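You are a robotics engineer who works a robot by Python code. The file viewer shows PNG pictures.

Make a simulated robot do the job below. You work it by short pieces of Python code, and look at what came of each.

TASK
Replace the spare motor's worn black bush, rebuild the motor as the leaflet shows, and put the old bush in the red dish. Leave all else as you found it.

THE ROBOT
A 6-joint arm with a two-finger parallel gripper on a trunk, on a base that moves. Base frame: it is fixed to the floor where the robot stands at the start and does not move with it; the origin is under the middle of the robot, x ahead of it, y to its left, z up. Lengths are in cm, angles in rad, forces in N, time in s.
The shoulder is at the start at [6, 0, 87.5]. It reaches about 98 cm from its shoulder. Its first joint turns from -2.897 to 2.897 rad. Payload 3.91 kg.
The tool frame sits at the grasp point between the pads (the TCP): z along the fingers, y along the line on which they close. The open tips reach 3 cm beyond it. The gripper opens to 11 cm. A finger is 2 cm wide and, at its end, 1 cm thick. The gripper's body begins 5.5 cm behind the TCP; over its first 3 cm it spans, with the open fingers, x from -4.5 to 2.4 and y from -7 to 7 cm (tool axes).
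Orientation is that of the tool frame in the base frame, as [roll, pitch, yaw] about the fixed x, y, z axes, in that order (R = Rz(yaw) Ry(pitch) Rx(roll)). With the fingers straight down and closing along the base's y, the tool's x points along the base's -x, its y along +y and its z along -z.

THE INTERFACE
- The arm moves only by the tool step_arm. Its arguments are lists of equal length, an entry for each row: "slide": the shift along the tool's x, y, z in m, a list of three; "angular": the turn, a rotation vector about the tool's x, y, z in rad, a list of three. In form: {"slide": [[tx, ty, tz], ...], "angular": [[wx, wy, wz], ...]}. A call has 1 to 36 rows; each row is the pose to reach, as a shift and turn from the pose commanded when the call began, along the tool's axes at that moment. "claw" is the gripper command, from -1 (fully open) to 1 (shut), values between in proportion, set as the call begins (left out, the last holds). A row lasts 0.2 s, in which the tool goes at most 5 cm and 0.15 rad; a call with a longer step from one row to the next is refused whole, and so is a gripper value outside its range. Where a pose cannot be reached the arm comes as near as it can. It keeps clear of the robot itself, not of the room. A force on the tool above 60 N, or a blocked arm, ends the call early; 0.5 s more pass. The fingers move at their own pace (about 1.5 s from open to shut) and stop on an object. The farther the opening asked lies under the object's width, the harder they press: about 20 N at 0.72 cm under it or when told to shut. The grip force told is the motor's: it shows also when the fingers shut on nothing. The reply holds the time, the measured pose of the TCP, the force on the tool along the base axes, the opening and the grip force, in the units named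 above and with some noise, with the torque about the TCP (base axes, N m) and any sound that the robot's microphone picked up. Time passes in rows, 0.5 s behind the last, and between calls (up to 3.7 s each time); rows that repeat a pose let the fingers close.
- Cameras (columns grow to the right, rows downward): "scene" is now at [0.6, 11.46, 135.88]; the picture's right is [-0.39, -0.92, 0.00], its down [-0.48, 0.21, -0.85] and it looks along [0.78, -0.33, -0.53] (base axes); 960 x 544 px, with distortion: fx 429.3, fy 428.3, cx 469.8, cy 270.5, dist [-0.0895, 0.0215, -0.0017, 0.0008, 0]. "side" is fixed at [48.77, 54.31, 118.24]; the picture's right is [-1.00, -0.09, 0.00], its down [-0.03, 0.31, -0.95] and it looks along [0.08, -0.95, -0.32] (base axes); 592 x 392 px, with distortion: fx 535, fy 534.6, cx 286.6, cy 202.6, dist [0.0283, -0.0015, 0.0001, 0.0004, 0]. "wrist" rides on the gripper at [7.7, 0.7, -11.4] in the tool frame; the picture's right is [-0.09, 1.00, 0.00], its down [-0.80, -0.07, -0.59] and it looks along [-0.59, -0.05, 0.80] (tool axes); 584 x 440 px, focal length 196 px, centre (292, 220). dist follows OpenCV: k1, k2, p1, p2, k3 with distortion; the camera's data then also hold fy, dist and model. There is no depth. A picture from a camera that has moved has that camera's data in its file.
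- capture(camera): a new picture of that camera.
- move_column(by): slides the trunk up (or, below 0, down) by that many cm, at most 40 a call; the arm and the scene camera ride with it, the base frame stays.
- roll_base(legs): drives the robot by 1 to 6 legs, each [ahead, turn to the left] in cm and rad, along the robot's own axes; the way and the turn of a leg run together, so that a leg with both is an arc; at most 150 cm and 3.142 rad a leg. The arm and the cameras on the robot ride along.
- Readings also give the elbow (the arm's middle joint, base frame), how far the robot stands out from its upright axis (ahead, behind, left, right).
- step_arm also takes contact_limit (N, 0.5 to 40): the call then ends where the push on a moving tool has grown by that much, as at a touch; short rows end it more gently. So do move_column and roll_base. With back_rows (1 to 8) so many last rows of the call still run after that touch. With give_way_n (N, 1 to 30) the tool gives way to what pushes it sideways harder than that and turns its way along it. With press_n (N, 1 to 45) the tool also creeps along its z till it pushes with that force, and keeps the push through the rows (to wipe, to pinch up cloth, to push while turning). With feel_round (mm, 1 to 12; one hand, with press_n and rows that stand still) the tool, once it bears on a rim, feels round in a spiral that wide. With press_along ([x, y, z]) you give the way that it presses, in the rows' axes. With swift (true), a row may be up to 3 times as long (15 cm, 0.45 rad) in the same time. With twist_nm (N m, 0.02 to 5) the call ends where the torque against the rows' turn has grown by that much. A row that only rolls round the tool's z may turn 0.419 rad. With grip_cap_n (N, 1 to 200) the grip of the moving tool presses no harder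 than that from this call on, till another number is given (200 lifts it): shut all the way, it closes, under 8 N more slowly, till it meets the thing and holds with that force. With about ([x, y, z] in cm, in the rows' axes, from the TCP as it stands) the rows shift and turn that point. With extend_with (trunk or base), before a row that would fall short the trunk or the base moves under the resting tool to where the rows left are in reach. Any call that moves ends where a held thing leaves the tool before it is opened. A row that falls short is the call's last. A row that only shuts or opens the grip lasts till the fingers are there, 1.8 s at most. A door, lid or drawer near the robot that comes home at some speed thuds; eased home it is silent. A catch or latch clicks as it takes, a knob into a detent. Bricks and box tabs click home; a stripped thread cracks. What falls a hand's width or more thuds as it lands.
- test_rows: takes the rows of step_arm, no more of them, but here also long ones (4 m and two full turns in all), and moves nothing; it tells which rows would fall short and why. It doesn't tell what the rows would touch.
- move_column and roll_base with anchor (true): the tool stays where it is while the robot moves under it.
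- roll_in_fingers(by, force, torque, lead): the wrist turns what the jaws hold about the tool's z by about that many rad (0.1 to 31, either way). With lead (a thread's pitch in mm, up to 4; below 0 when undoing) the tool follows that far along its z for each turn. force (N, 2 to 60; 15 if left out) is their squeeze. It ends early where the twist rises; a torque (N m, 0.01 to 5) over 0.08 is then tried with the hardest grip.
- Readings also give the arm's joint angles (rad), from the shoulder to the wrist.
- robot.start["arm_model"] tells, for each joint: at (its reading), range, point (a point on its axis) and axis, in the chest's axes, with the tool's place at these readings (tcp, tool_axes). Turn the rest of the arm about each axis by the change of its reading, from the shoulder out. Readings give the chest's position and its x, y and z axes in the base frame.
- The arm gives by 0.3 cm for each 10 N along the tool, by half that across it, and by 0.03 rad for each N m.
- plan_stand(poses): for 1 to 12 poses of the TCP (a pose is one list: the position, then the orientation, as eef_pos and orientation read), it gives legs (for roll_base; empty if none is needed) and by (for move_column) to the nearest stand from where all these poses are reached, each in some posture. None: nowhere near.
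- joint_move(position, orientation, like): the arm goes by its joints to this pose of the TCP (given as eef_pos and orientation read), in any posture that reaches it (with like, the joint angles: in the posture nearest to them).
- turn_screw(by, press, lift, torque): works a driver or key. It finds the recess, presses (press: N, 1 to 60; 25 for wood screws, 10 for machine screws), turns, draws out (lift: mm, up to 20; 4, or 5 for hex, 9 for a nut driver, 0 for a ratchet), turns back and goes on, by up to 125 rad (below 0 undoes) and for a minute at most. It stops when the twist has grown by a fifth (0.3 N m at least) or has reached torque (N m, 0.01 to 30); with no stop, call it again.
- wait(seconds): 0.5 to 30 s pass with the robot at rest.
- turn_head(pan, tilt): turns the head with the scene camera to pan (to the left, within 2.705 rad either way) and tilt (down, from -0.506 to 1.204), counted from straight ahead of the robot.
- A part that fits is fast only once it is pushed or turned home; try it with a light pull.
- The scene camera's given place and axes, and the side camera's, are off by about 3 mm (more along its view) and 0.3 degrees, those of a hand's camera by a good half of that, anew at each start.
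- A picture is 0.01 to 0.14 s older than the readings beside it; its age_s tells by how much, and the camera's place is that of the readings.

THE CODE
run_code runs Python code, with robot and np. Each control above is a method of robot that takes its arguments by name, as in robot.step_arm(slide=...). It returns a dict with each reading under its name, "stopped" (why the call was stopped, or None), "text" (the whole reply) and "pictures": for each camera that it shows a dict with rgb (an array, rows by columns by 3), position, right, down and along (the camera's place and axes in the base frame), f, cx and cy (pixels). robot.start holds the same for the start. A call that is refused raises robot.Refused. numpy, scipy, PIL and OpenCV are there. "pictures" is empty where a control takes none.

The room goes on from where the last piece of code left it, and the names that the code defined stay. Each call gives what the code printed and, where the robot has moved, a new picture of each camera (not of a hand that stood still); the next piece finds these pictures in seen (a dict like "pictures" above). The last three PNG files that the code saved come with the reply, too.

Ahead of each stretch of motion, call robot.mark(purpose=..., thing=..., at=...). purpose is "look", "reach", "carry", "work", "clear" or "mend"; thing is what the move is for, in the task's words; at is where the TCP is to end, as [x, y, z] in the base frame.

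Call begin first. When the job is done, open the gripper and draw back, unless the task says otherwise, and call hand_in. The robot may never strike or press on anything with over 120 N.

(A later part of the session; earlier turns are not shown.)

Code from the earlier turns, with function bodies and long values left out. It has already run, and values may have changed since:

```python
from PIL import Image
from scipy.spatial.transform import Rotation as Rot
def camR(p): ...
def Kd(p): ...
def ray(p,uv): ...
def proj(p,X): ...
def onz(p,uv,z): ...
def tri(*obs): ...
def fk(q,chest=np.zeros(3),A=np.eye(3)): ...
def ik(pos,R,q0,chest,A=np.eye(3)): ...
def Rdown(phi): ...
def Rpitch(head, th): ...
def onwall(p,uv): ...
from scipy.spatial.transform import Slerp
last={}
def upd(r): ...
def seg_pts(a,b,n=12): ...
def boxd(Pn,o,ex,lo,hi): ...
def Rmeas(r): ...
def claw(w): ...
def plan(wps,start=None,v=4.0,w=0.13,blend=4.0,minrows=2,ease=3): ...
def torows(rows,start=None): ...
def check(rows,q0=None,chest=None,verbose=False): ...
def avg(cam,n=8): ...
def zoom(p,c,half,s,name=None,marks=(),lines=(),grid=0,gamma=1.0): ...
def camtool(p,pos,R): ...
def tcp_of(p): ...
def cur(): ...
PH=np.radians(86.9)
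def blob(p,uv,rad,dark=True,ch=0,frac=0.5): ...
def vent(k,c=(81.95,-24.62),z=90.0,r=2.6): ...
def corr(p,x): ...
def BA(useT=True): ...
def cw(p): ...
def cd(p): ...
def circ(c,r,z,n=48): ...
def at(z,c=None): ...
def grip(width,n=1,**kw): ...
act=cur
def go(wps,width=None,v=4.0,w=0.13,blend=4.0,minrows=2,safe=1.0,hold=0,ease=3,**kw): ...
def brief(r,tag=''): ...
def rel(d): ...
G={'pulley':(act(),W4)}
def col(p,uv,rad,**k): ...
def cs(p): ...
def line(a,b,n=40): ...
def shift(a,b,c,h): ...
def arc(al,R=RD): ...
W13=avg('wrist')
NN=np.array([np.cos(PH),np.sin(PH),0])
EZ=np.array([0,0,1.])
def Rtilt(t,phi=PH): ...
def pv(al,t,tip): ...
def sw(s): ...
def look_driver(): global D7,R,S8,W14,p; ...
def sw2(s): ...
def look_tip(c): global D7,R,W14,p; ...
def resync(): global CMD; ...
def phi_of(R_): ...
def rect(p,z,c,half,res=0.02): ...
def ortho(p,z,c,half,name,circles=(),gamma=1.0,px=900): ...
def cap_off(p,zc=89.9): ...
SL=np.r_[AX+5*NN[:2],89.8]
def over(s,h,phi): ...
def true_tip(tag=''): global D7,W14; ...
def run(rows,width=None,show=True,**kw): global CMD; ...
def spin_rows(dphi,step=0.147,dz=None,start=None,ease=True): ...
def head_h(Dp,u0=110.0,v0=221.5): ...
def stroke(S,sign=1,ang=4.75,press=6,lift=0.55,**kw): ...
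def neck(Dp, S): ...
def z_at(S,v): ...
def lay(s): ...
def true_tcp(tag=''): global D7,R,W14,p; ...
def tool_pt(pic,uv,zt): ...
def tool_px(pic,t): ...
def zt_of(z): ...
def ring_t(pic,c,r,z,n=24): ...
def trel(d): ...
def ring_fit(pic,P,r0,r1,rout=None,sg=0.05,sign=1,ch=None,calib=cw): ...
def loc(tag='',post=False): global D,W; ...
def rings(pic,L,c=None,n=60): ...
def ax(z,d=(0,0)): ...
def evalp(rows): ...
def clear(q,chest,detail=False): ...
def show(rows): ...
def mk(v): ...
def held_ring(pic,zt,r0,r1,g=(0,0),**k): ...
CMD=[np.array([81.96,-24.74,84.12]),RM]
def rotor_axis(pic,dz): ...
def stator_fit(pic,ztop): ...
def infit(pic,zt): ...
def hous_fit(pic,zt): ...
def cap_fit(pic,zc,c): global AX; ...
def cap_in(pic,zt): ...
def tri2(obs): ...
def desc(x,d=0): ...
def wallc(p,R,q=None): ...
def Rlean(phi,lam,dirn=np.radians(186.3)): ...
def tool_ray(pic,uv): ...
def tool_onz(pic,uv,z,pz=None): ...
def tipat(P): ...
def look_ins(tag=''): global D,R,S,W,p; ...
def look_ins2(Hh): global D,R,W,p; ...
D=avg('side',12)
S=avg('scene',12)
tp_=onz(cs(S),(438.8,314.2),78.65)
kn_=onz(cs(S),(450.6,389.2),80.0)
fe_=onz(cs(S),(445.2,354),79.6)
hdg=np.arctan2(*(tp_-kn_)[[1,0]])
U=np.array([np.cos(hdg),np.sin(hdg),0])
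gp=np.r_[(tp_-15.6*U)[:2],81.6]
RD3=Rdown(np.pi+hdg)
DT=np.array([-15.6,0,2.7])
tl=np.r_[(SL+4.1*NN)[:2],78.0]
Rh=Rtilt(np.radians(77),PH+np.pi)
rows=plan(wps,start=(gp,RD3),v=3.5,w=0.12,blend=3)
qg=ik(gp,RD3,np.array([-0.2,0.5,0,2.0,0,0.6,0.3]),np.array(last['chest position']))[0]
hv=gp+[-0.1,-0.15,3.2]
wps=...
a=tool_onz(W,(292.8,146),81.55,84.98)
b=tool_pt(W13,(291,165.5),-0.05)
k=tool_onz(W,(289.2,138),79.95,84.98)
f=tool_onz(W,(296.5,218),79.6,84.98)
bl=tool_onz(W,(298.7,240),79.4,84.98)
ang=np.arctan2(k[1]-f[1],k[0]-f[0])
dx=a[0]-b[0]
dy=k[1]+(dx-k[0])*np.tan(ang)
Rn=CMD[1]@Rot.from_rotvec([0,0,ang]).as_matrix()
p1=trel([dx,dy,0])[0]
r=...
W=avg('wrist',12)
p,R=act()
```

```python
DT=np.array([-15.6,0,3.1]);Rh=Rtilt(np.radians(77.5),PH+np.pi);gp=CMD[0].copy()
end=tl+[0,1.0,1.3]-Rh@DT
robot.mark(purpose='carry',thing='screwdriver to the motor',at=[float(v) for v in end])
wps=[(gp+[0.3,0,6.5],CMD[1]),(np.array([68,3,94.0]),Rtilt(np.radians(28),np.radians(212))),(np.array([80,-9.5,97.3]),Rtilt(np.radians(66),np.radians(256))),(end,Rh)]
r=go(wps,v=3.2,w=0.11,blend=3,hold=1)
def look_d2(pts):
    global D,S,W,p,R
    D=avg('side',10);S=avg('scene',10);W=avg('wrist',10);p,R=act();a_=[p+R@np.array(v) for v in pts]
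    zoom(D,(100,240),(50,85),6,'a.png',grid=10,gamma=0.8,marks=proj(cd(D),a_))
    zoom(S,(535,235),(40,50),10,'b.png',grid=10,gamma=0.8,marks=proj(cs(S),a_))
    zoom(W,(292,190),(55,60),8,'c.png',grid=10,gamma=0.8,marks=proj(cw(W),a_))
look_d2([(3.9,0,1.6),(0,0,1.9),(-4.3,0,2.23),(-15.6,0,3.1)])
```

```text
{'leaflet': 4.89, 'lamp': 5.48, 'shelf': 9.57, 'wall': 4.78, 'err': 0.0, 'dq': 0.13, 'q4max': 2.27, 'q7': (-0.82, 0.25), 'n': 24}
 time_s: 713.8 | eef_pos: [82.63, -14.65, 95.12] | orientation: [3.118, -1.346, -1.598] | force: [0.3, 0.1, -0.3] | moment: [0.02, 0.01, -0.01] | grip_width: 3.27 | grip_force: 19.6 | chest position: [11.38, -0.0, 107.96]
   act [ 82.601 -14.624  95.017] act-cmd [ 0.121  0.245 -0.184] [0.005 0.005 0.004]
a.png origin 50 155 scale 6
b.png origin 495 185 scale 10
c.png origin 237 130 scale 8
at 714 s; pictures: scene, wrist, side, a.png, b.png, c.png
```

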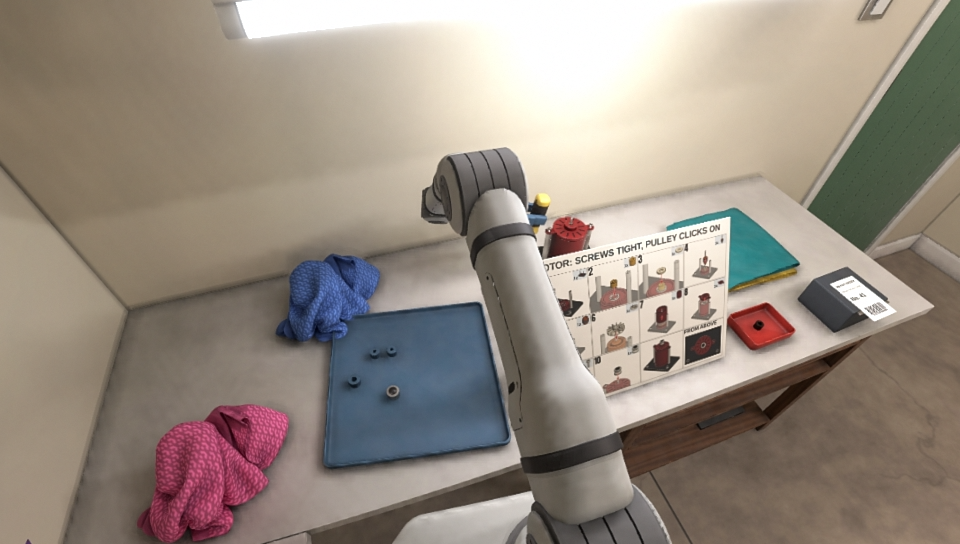

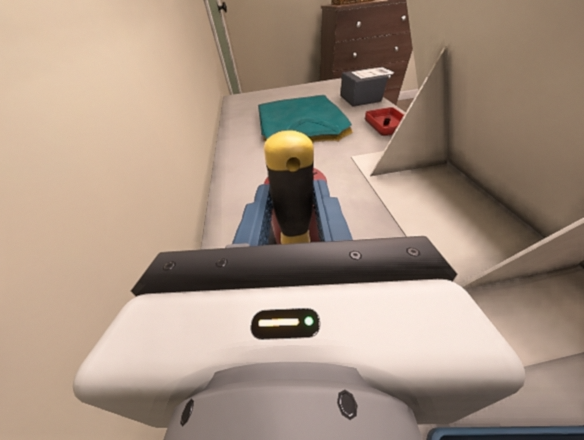

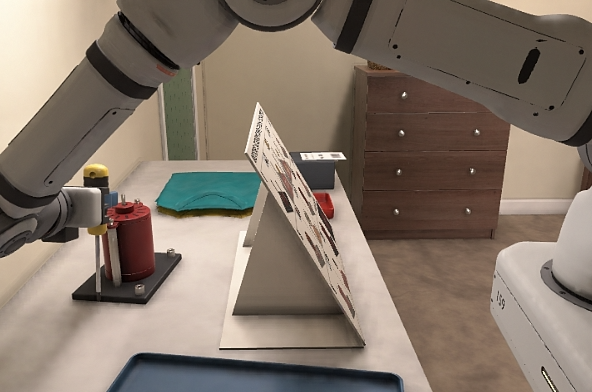

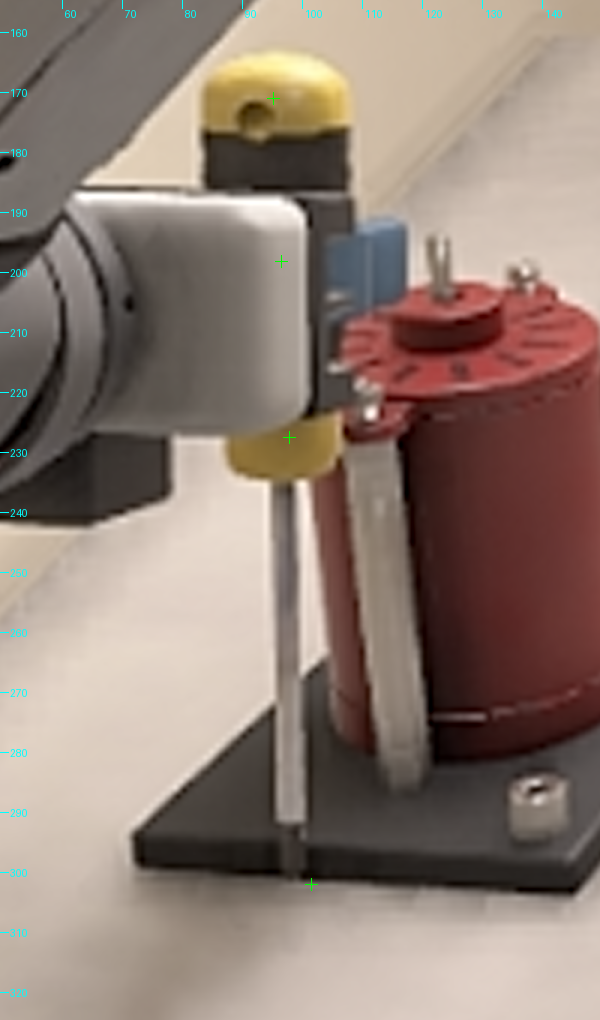

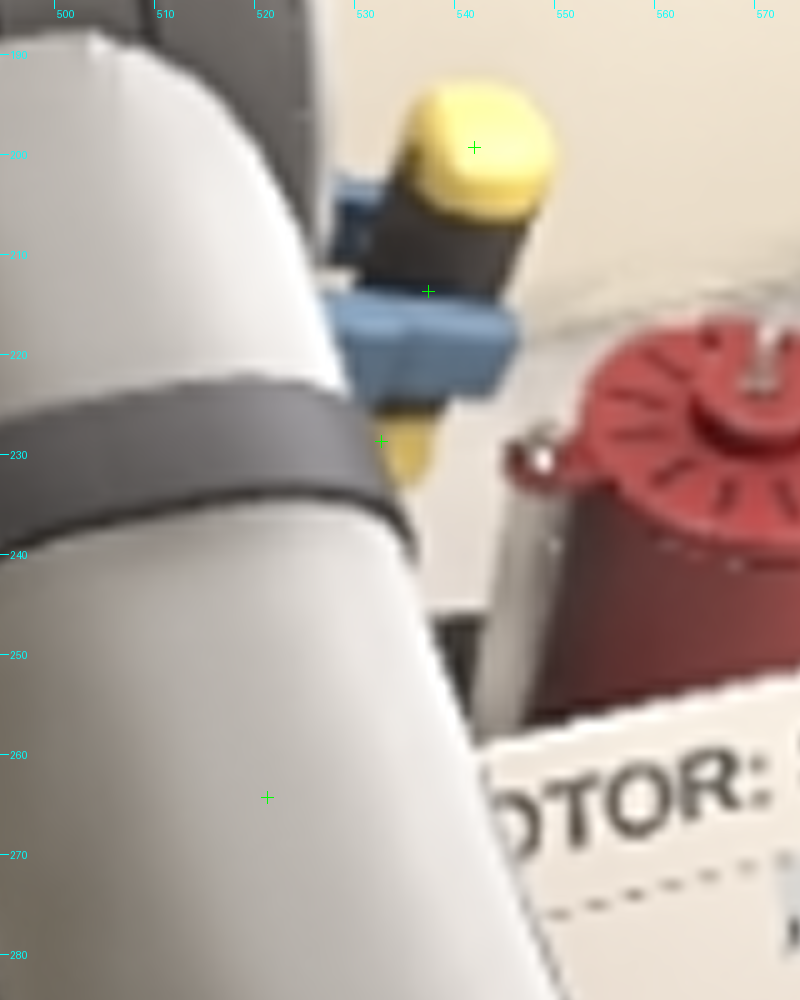

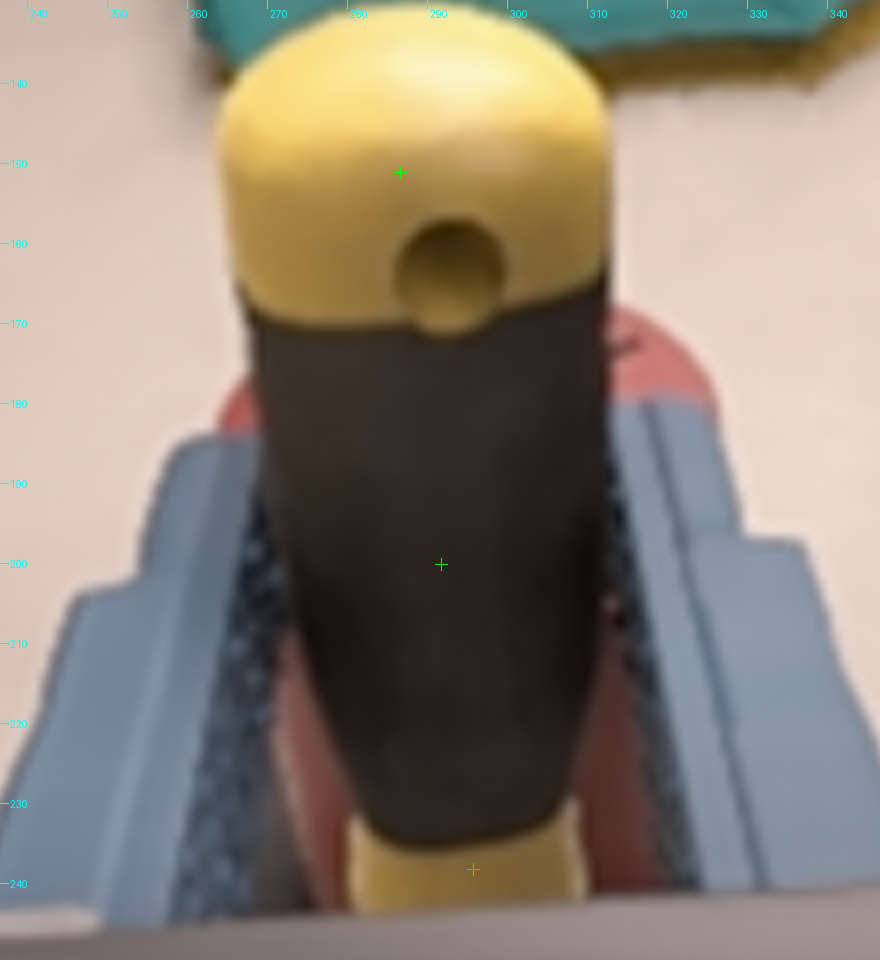

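```python
DT=np.array([-15.5,-0.40,3.1]);DK=np.array([3.9,0.1,1.6]);dv=(DT-DK)/np.linalg.norm(DT-DK)
lean=np.radians(9.3);want=np.sin(lean)*NN-np.cos(lean)*EZ
cur_=CMD[1]@dv;axr=np.cross(cur_,want);Rn=Rot.from_rotvec(axr/np.linalg.norm(axr)*np.arcsin(np.linalg.norm(axr))).as_matrix()@CMD[1]
bias=np.array([0.12,0.2,0])+np.cross([0.005,0.005,0.004],Rn@DT)*[1,1,0];print(bias)
p1=tl+[0,0,0.75]-Rn@DT-bias
robot.mark(purpose='work',thing='stand the screwdriver up to regrip it in line',at=[float(v) for v in p1-[0,0,0.6]])
rows=plan([(p1,Rn)],start=CMD,v=0.45,w=0.03,ease=1)+plan([(p1-[0,0,1.2],Rn)],start=(p1,Rn),v=0.13,ease=1)
print(check(rows))
r=run(rows,contact_limit=2.5)
look_d2([DK,(0,0,1.9),(-4.3,-0.11,2.23),DT])
```

```text
[0.038 0.279 0.   ]
{'leaflet': 8.39, 'lamp': 11.42, 'shelf': 17.51, 'wall': 4.85, 'err': 0.0, 'dq': 0.01, 'q4max': 1.25, 'q7': (-0.81, -0.79), 'n': 16}
 time_s: 717.2 | eef_pos: [82.55, -16.38, 93.69] | orientation: [3.032, -1.326, -1.52] | force: [0.0, -0.3, 1.5] | moment: [0.02, -0.06, -0.01] | grip_width: 3.27 | grip_force: 20.3 | chest position: [11.37, -0.0, 107.96] | stopped in row 15: the force on the tool changed by as much as was asked; the commanded pose now lies on the row's line, as far along as the tool got
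   act [ 82.701 -16.346  93.552] act-cmd [0.274 0.117 0.204] [ 0.008  0.002 -0.004]
   cmd on line [ 82.427 -16.463  93.622]
a.png origin 50 155 scale 6
b.png origin 495 185 scale 10
c.png origin 237 130 scale 8
at 717 s; pictures: scene, wrist, side, a.png, b.png, c.png
```

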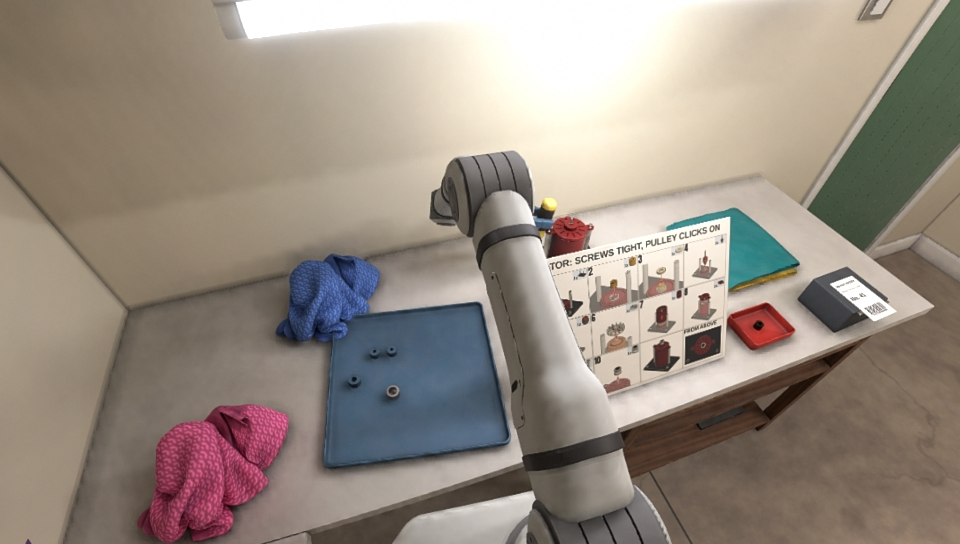

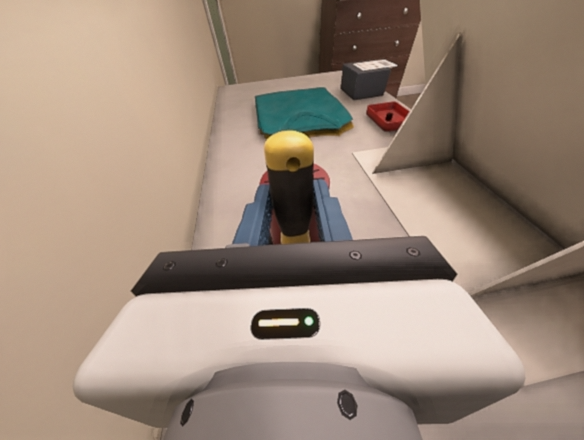

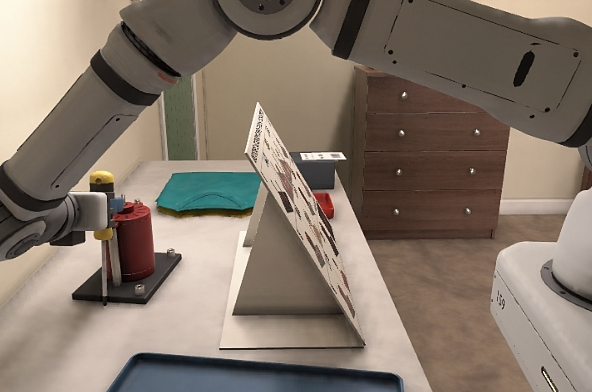

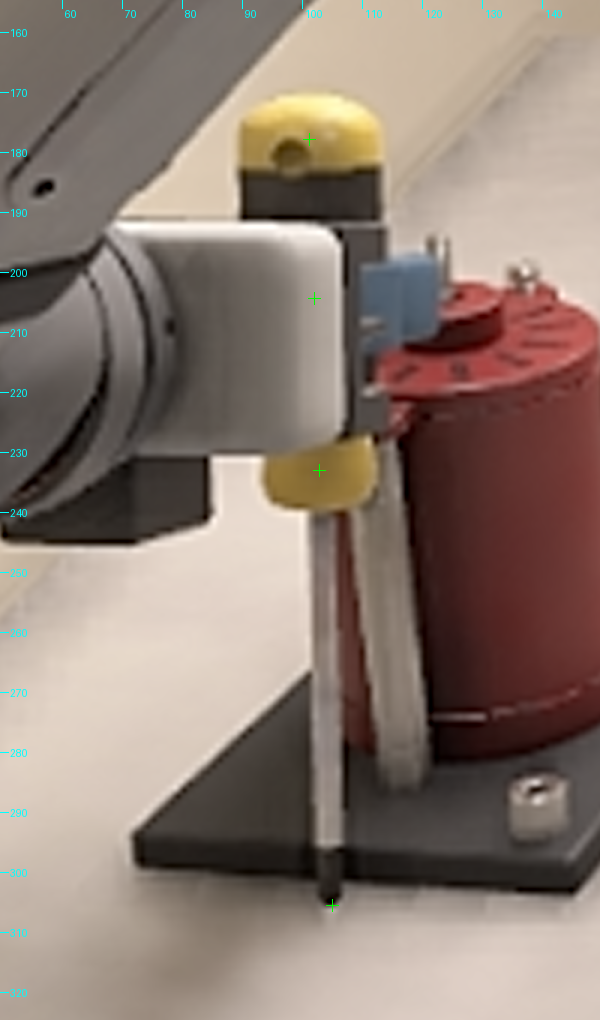

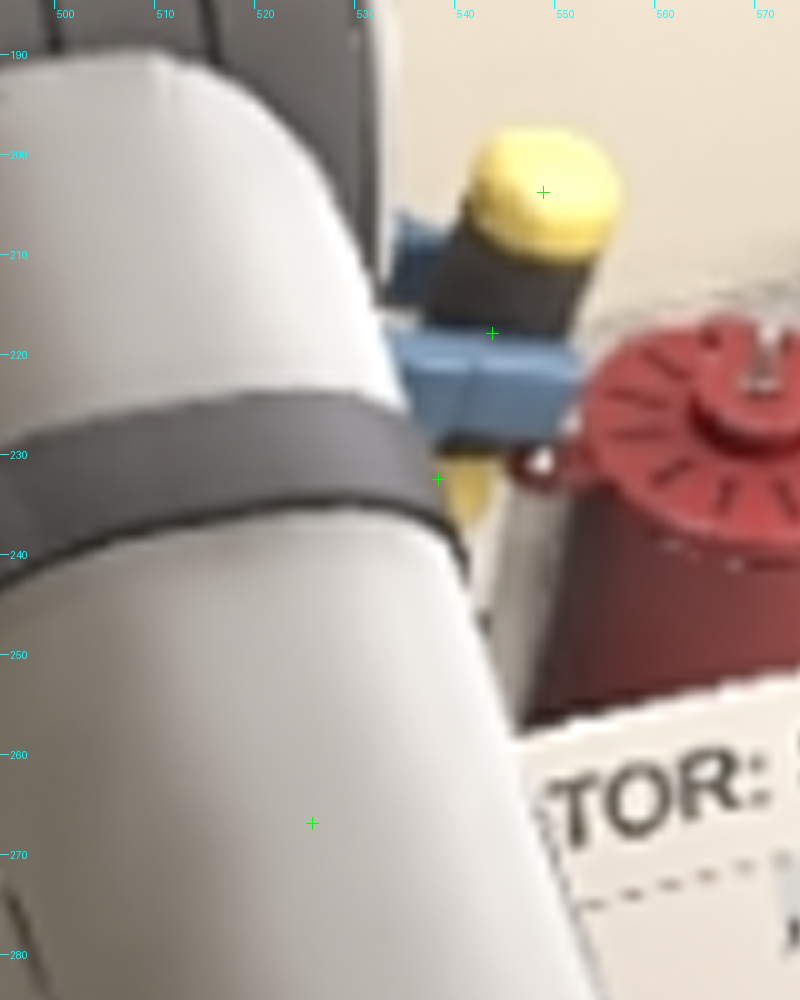

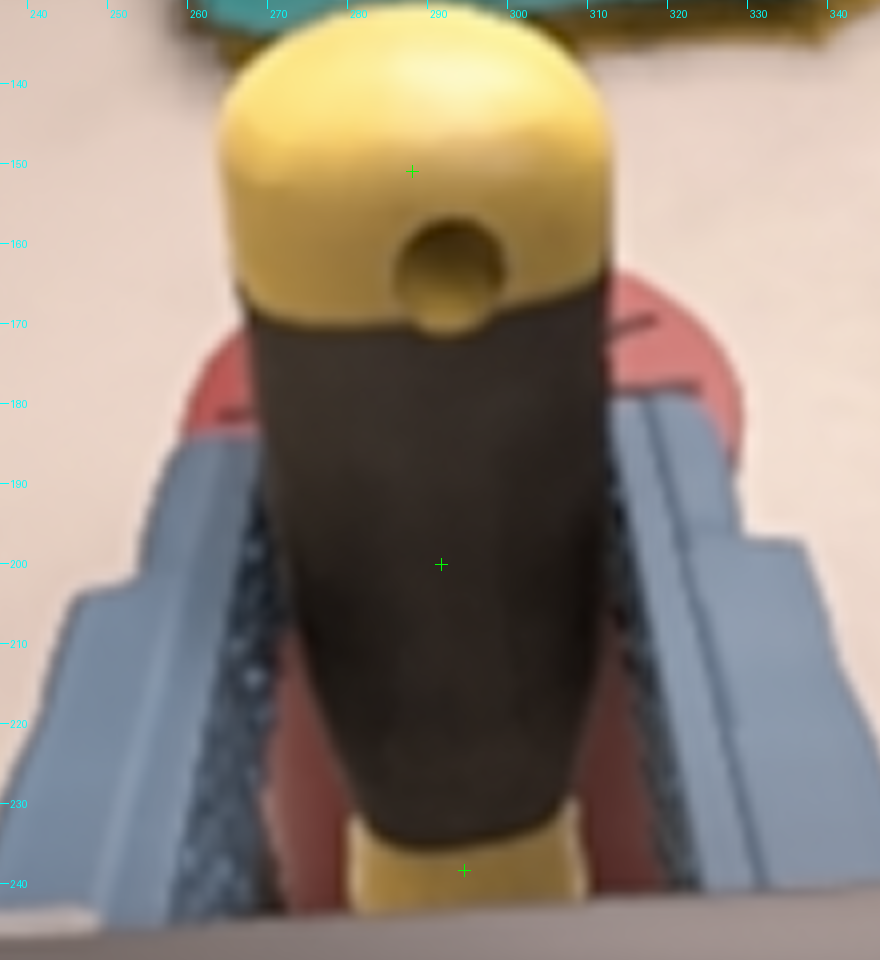

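```python
r=grip(3.66,n=3)
look_d2([DK,(0,0,1.9),(-4.3,-0.11,2.23),DT])
```

```text
time_s: 718.0 | eef_pos: [82.57, -16.37, 93.65] | orientation: [3.03, -1.323, -1.518] | force: [0.1, 0.3, 0.0] | mean force: [0.12, -0.36, 0.43] | moment: [0.0, -0.02, 0.0] | grip_width: 3.69 | grip_force: 0.0 | chest position: [11.38, -0.0, 107.96]
   at [ 82.728 -16.337  93.512]
a.png origin 50 155 scale 6
b.png origin 495 185 scale 10
c.png origin 237 130 scale 8
at 718 s; pictures: scene, wrist, side, a.png, b.png, c.png
```

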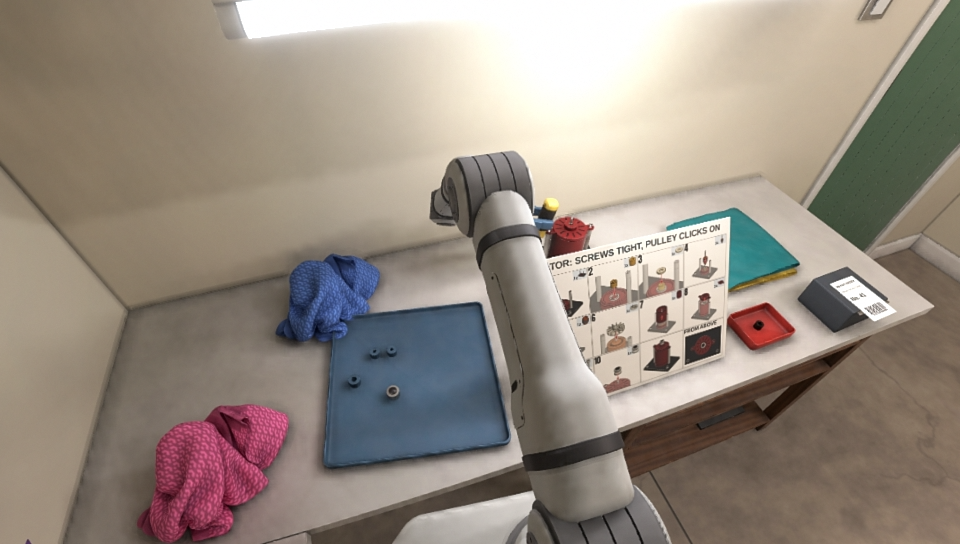

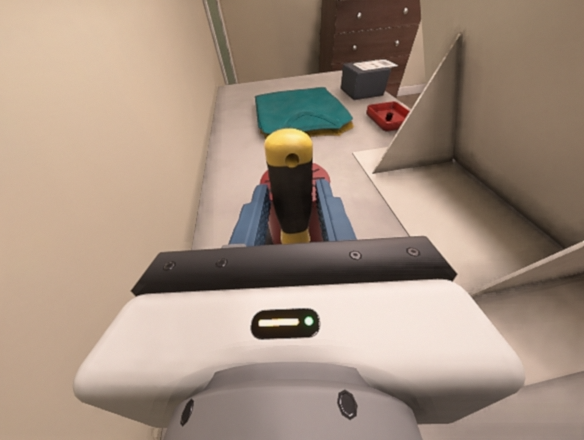

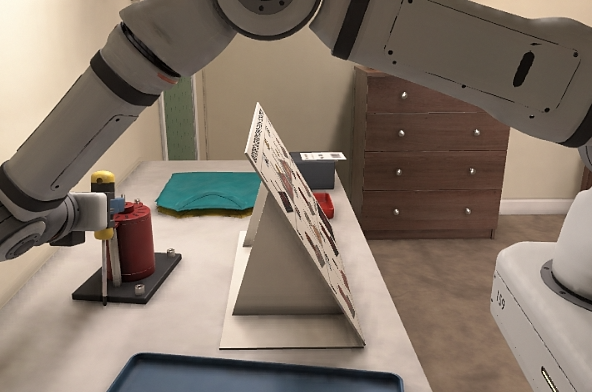

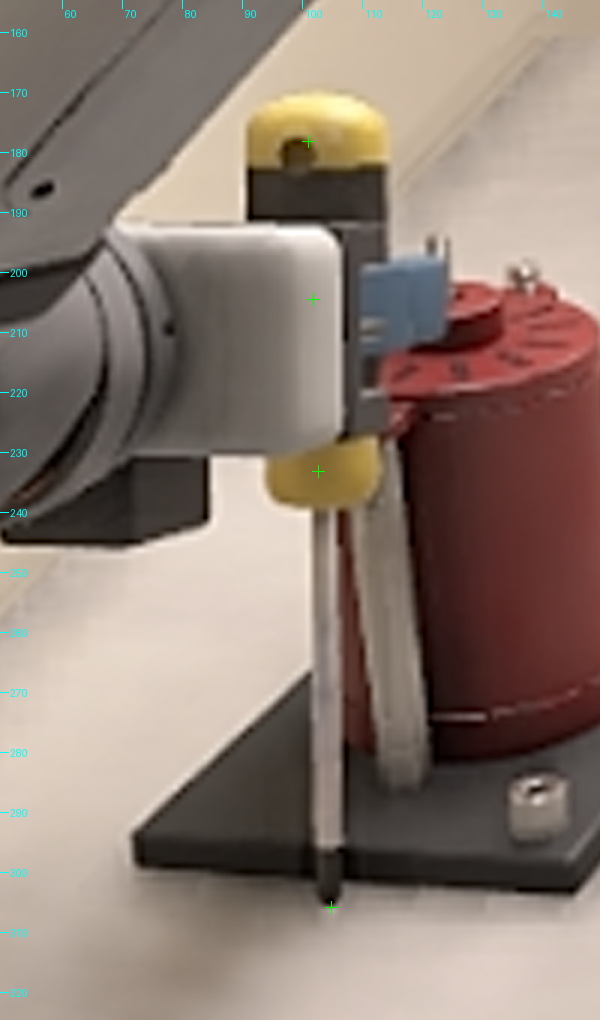

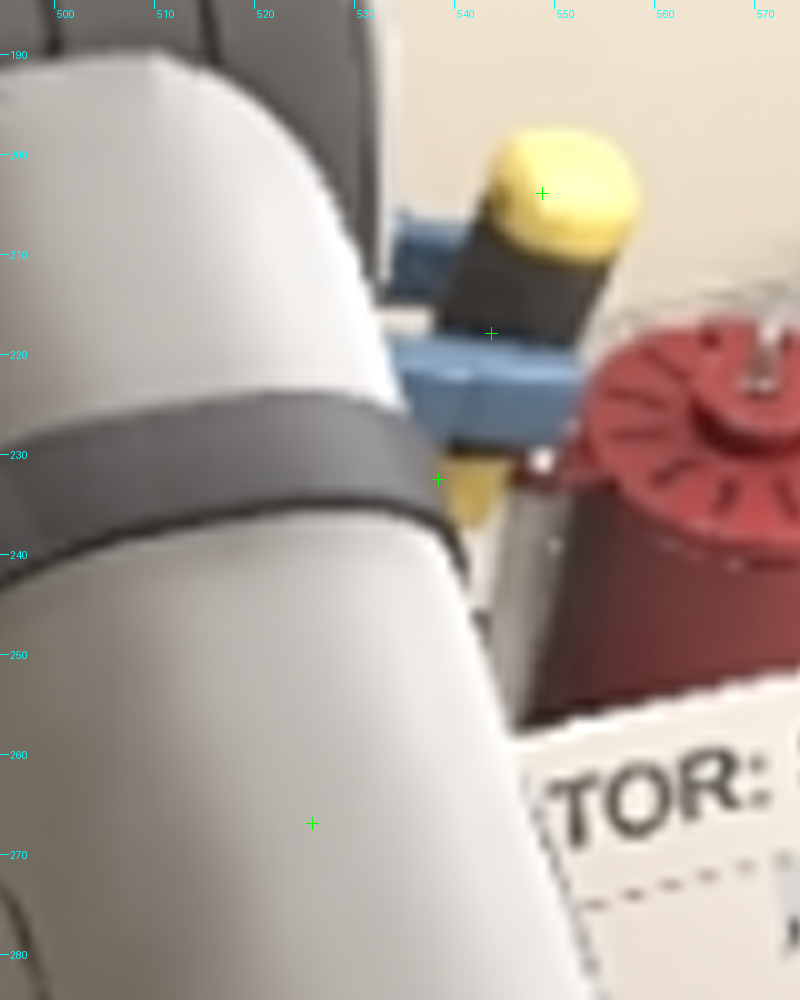

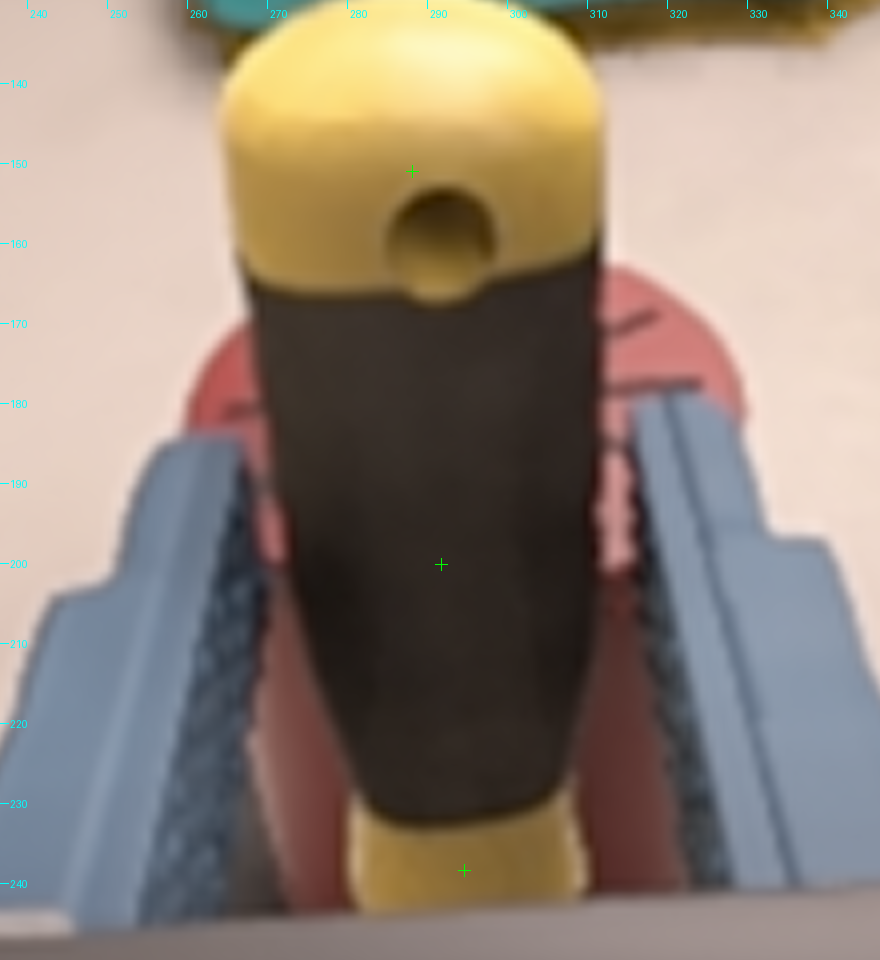

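```python
kn,e=tri((cd(D),(102.5,177.7)),(cs(S),(550.9,203.9)),(cw(W),(287.8,146.5)));tpw=onz(cd(D),(104.7,305),78.05)
print('world',kn,e,tpw,'tool',R.T@(kn-p),R.T@(tpw-p))
kT=np.array([3.9,0.05,2.03]);tT=np.array([-15.5,-0.40,3.1])
p0,R0=CMD;kW=p0+R0@kT;tW=p0+R0@tT;zf=(tW-kW)/np.linalg.norm(tW-kW);print('cmd frame',kW,tW,zf,np.degrees(np.arcsin(zf@NN)))
yf=R0[:,1]-zf*(R0[:,1]@zf);yf/=np.linalg.norm(yf);Rf=np.stack([np.cross(yf,zf),yf,zf],1)
Pv=tW-15.55*zf;c0=R0.T@(Pv-p0);c1=np.array([0,0,0.8]);sl=Slerp([0,1],Rot.from_matrix([R0,Rf]));db=np.array([0.10,-0.05,0])
def swing(s):
    Rr=sl(s).as_matrix();c=c0+(c1-c0)*min(1,s*1.15);return (Pv+db*s-Rr@c,Rr)
n=20;ss=[(1-np.cos(np.pi*k/n))/2*0.4+0.6*k/n for k in range(1,n+1)];rows=[swing(s) for s in ss];print(check(rows),rows[-1][0])
robot.mark(purpose='reach',thing='screwdriver handle, from behind',at=[float(v) for v in rows[-1][0]])
r=run(rows+[rows[-1]],contact_limit=3)
look_d2([(0,0,-3.1),(0,0,0.8),(0,0,5.1),(0,0,16.35)])
```

```text
world [ 82.572 -19.338  96.866] [0.03, 0.03, 0.06] [ 82.578 -15.201  78.05 ] tool [3.986 0.09  2.093] [-15.268  -0.221   2.69 ]
cmd frame [ 82.316 -19.358  96.929] [ 82.46  -15.798  77.824] [ 0.007  0.183 -0.983] 10.563950944807416
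{'leaflet': 8.87, 'lamp': 6.81, 'shelf': 12.05, 'wall': 5.06, 'err': 0.0, 'dq': 0.11, 'q4max': 1.29, 'q7': (-1.94, -0.82), 'n': 20} [ 82.439 -18.843  93.896]
 time_s: 722.4 | eef_pos: [82.51, -18.88, 93.96] | orientation: [-3.14, 0.194, -1.624] | force: [-0.2, 0.3, 0.2] | moment: [0.0, 0.01, 0.03] | grip_width: 3.69 | grip_force: 0.0 | chest position: [11.38, -0.01, 107.96]
   act [ 82.507 -18.853  94.075] act-cmd [ 0.068 -0.01   0.179] [ 0.008 -0.002  0.001]
a.png origin 50 155 scale 6
b.png origin 495 185 scale 10
c.png origin 237 130 scale 8
at 722 s; pictures: scene, wrist, side, a.png, b.png, c.png
```

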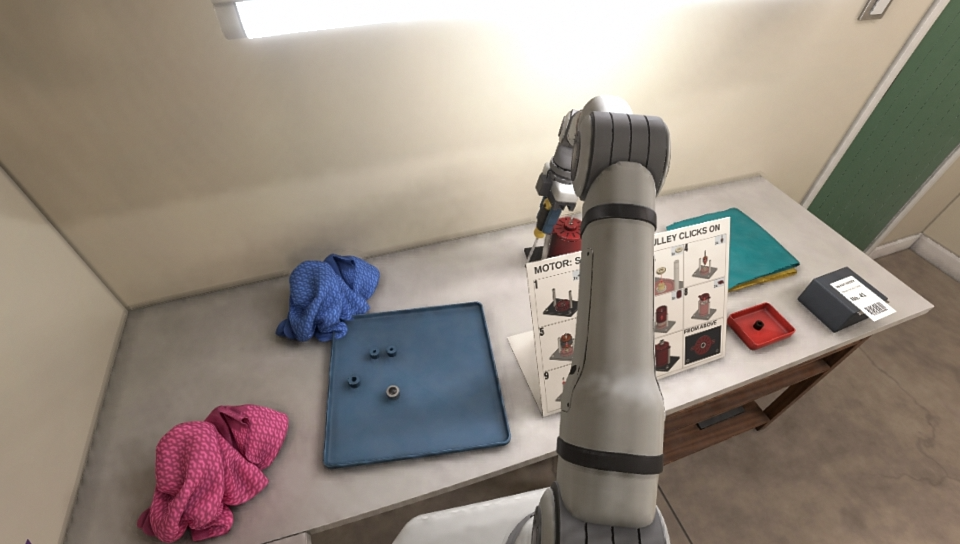

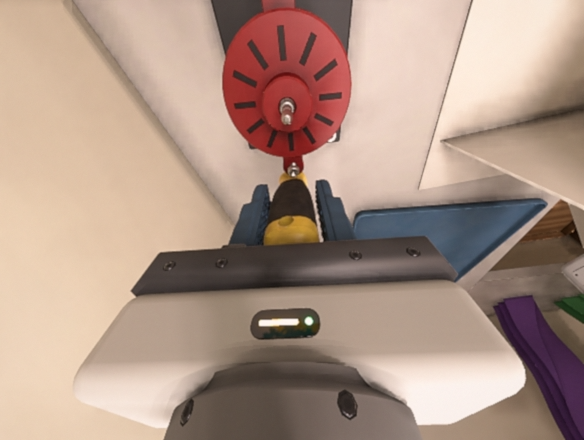

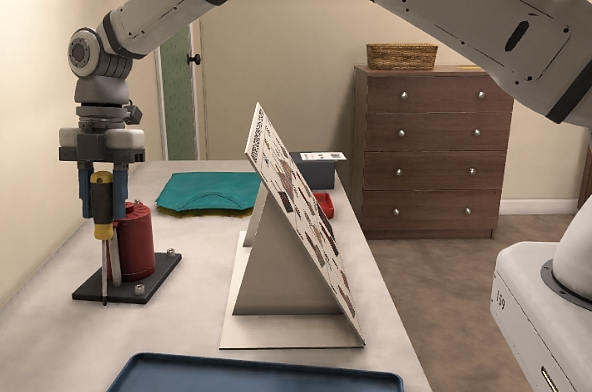

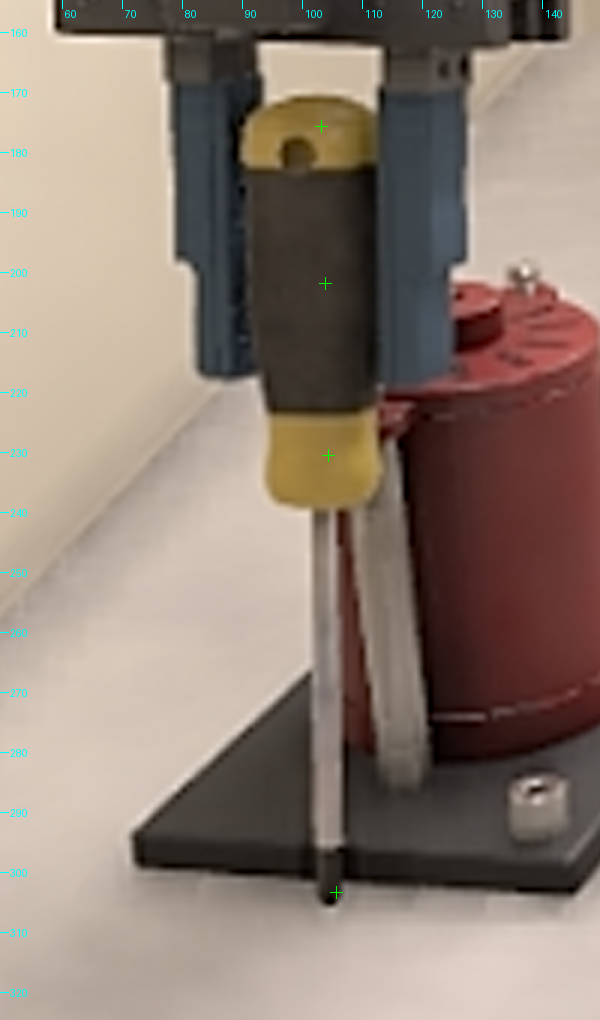

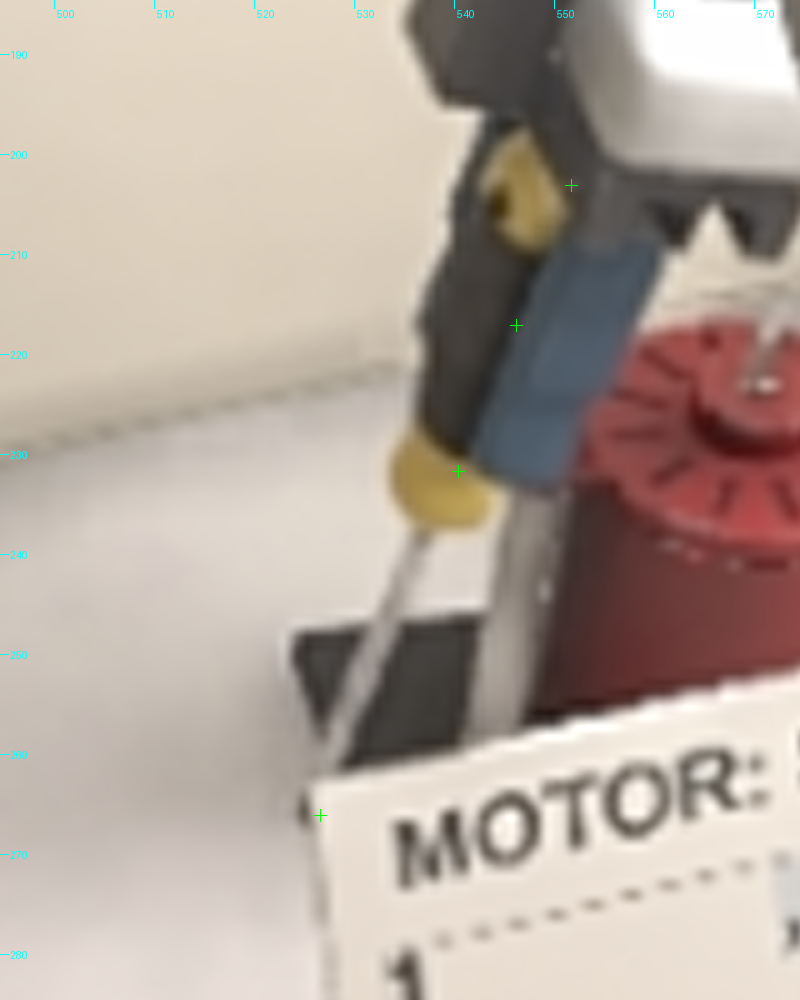

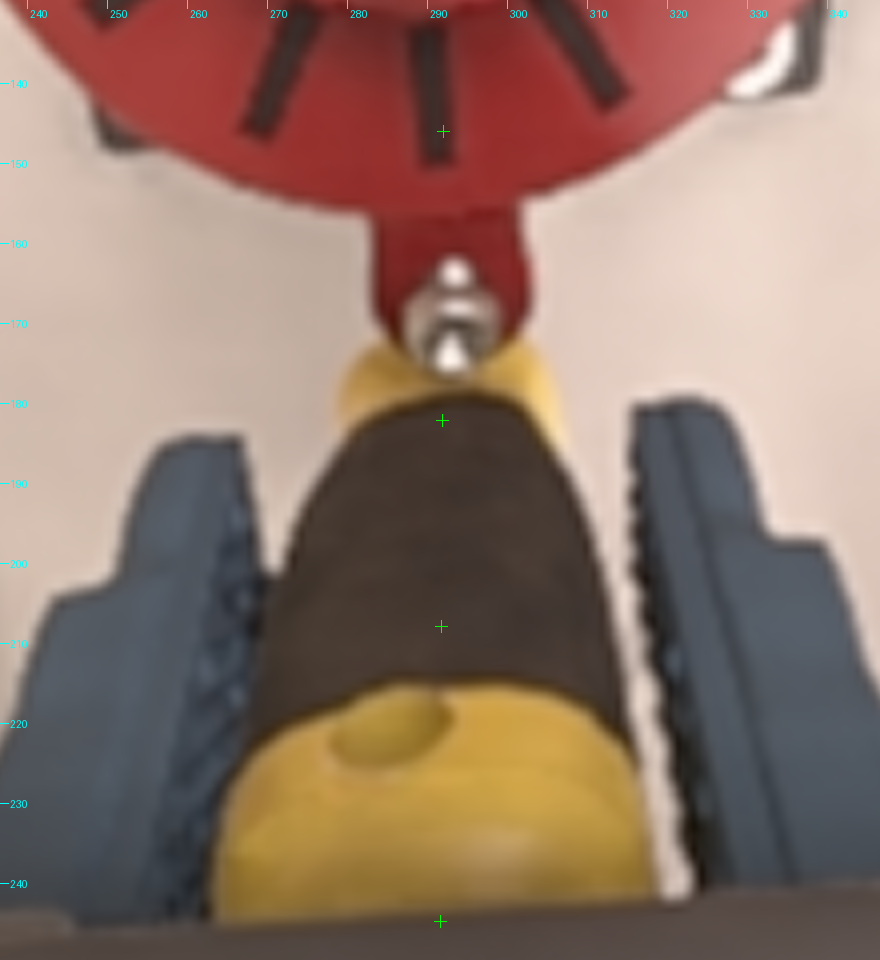

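```python
tp2,e=tri((cd(D),(104.5,304.8)),(cs(S),(524.9,266.0)));fe2,e2=tri((cd(D),(103.4,231.2)),(cs(S),(539.2,232.6)))
for nm,x in (('knob',kn),('ferrule',fe2),('tip',tp2)): print(nm,x,R.T@(x-p))
print(e,e2)
t=p-np.r_[cap_off(W)[0][:2],0];print('true tcp by cap',t)
for nm,x in (('knob',kn),('ferrule',fe2),('tip',tp2)): print(nm,R.T@(x-t))
ims=[zoom(x,(292,195),(40,55),6,grid=10,gamma=0.7) for x in [G['driver_aligned'][1],W]]
w_,h_=ims[0].size;M=Image.new('RGB',(2*w_,h_))
for i,im in enumerate(ims): M.paste(im,(i*w_,0))
M.save('a.png')
```

```text
knob [ 82.572 -19.338  96.866] [-0.062 -0.089 -2.831]
ferrule [ 82.502 -17.574  89.003] [-0.284  0.069  5.223]
tip [ 82.686 -15.292  78.068] [-0.439 -0.    16.394]
[0.05, 0.05] [0.09, 0.09]
true tcp by cap [ 82.57  -18.715  94.075]
knob [ 0.076 -0.033 -2.858]
ferrule [-0.145  0.125  5.196]
tip [-0.301  0.056 16.367]
at 722 s; pictures: a.png
```

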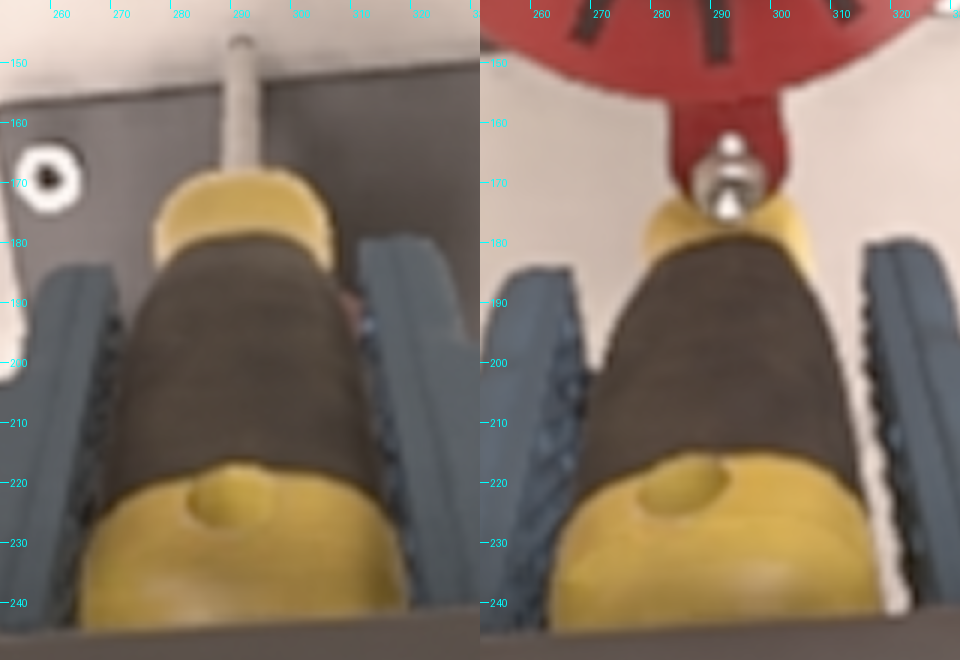

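```python
dR=Rot.from_rotvec([0,np.arctan2(-0.38,19.2),0]).as_matrix()
r=go([(CMD[0]+CMD[1]@np.array([0.02,-0.06,0.05]),CMD[1]@dR)],v=0.6,w=0.04,ease=1)
r=grip(0,grip_cap_n=200)
look_d2([(0,0,-2.9),(0,0,0.8),(0,0,5.1),(0,0,16.35)])
```

```text
{'leaflet': 12.54, 'lamp': 9.01, 'shelf': 14.18, 'wall': 6.82, 'err': 0.0, 'dq': 0.01, 'q4max': 1.13, 'q7': (-1.95, -1.95), 'n': 2}
 time_s: 723.3 | eef_pos: [82.52, -18.77, 93.87] | orientation: [3.137, 0.211, -1.624] | force: [0.8, 0.5, -0.2] | moment: [0.01, 0.0, -0.03] | grip_width: 3.69 | grip_force: 0.1 | chest position: [11.38, -0.0, 107.96]
   act [ 82.516 -18.719  93.891] act-cmd [0.017 0.138 0.048] [0.008 0.001 0.001]
 time_s: 724.0 | eef_pos: [82.54, -18.78, 93.89] | orientation: [3.137, 0.211, -1.624] | force: [0.3, 0.0, -0.1] | mean force: [-0.03, -0.07, -0.06] | moment: [0.01, 0.03, -0.02] | grip_width: 3.3 | grip_force: 19.7 | chest position: [11.37, -0.0, 107.96]
   at [ 82.536 -18.725  93.914]
a.png origin 50 155 scale 6
b.png origin 495 185 scale 10
c.png origin 237 130 scale 8
at 724 s; pictures: scene, wrist, side, a.png, b.png, c.png
```

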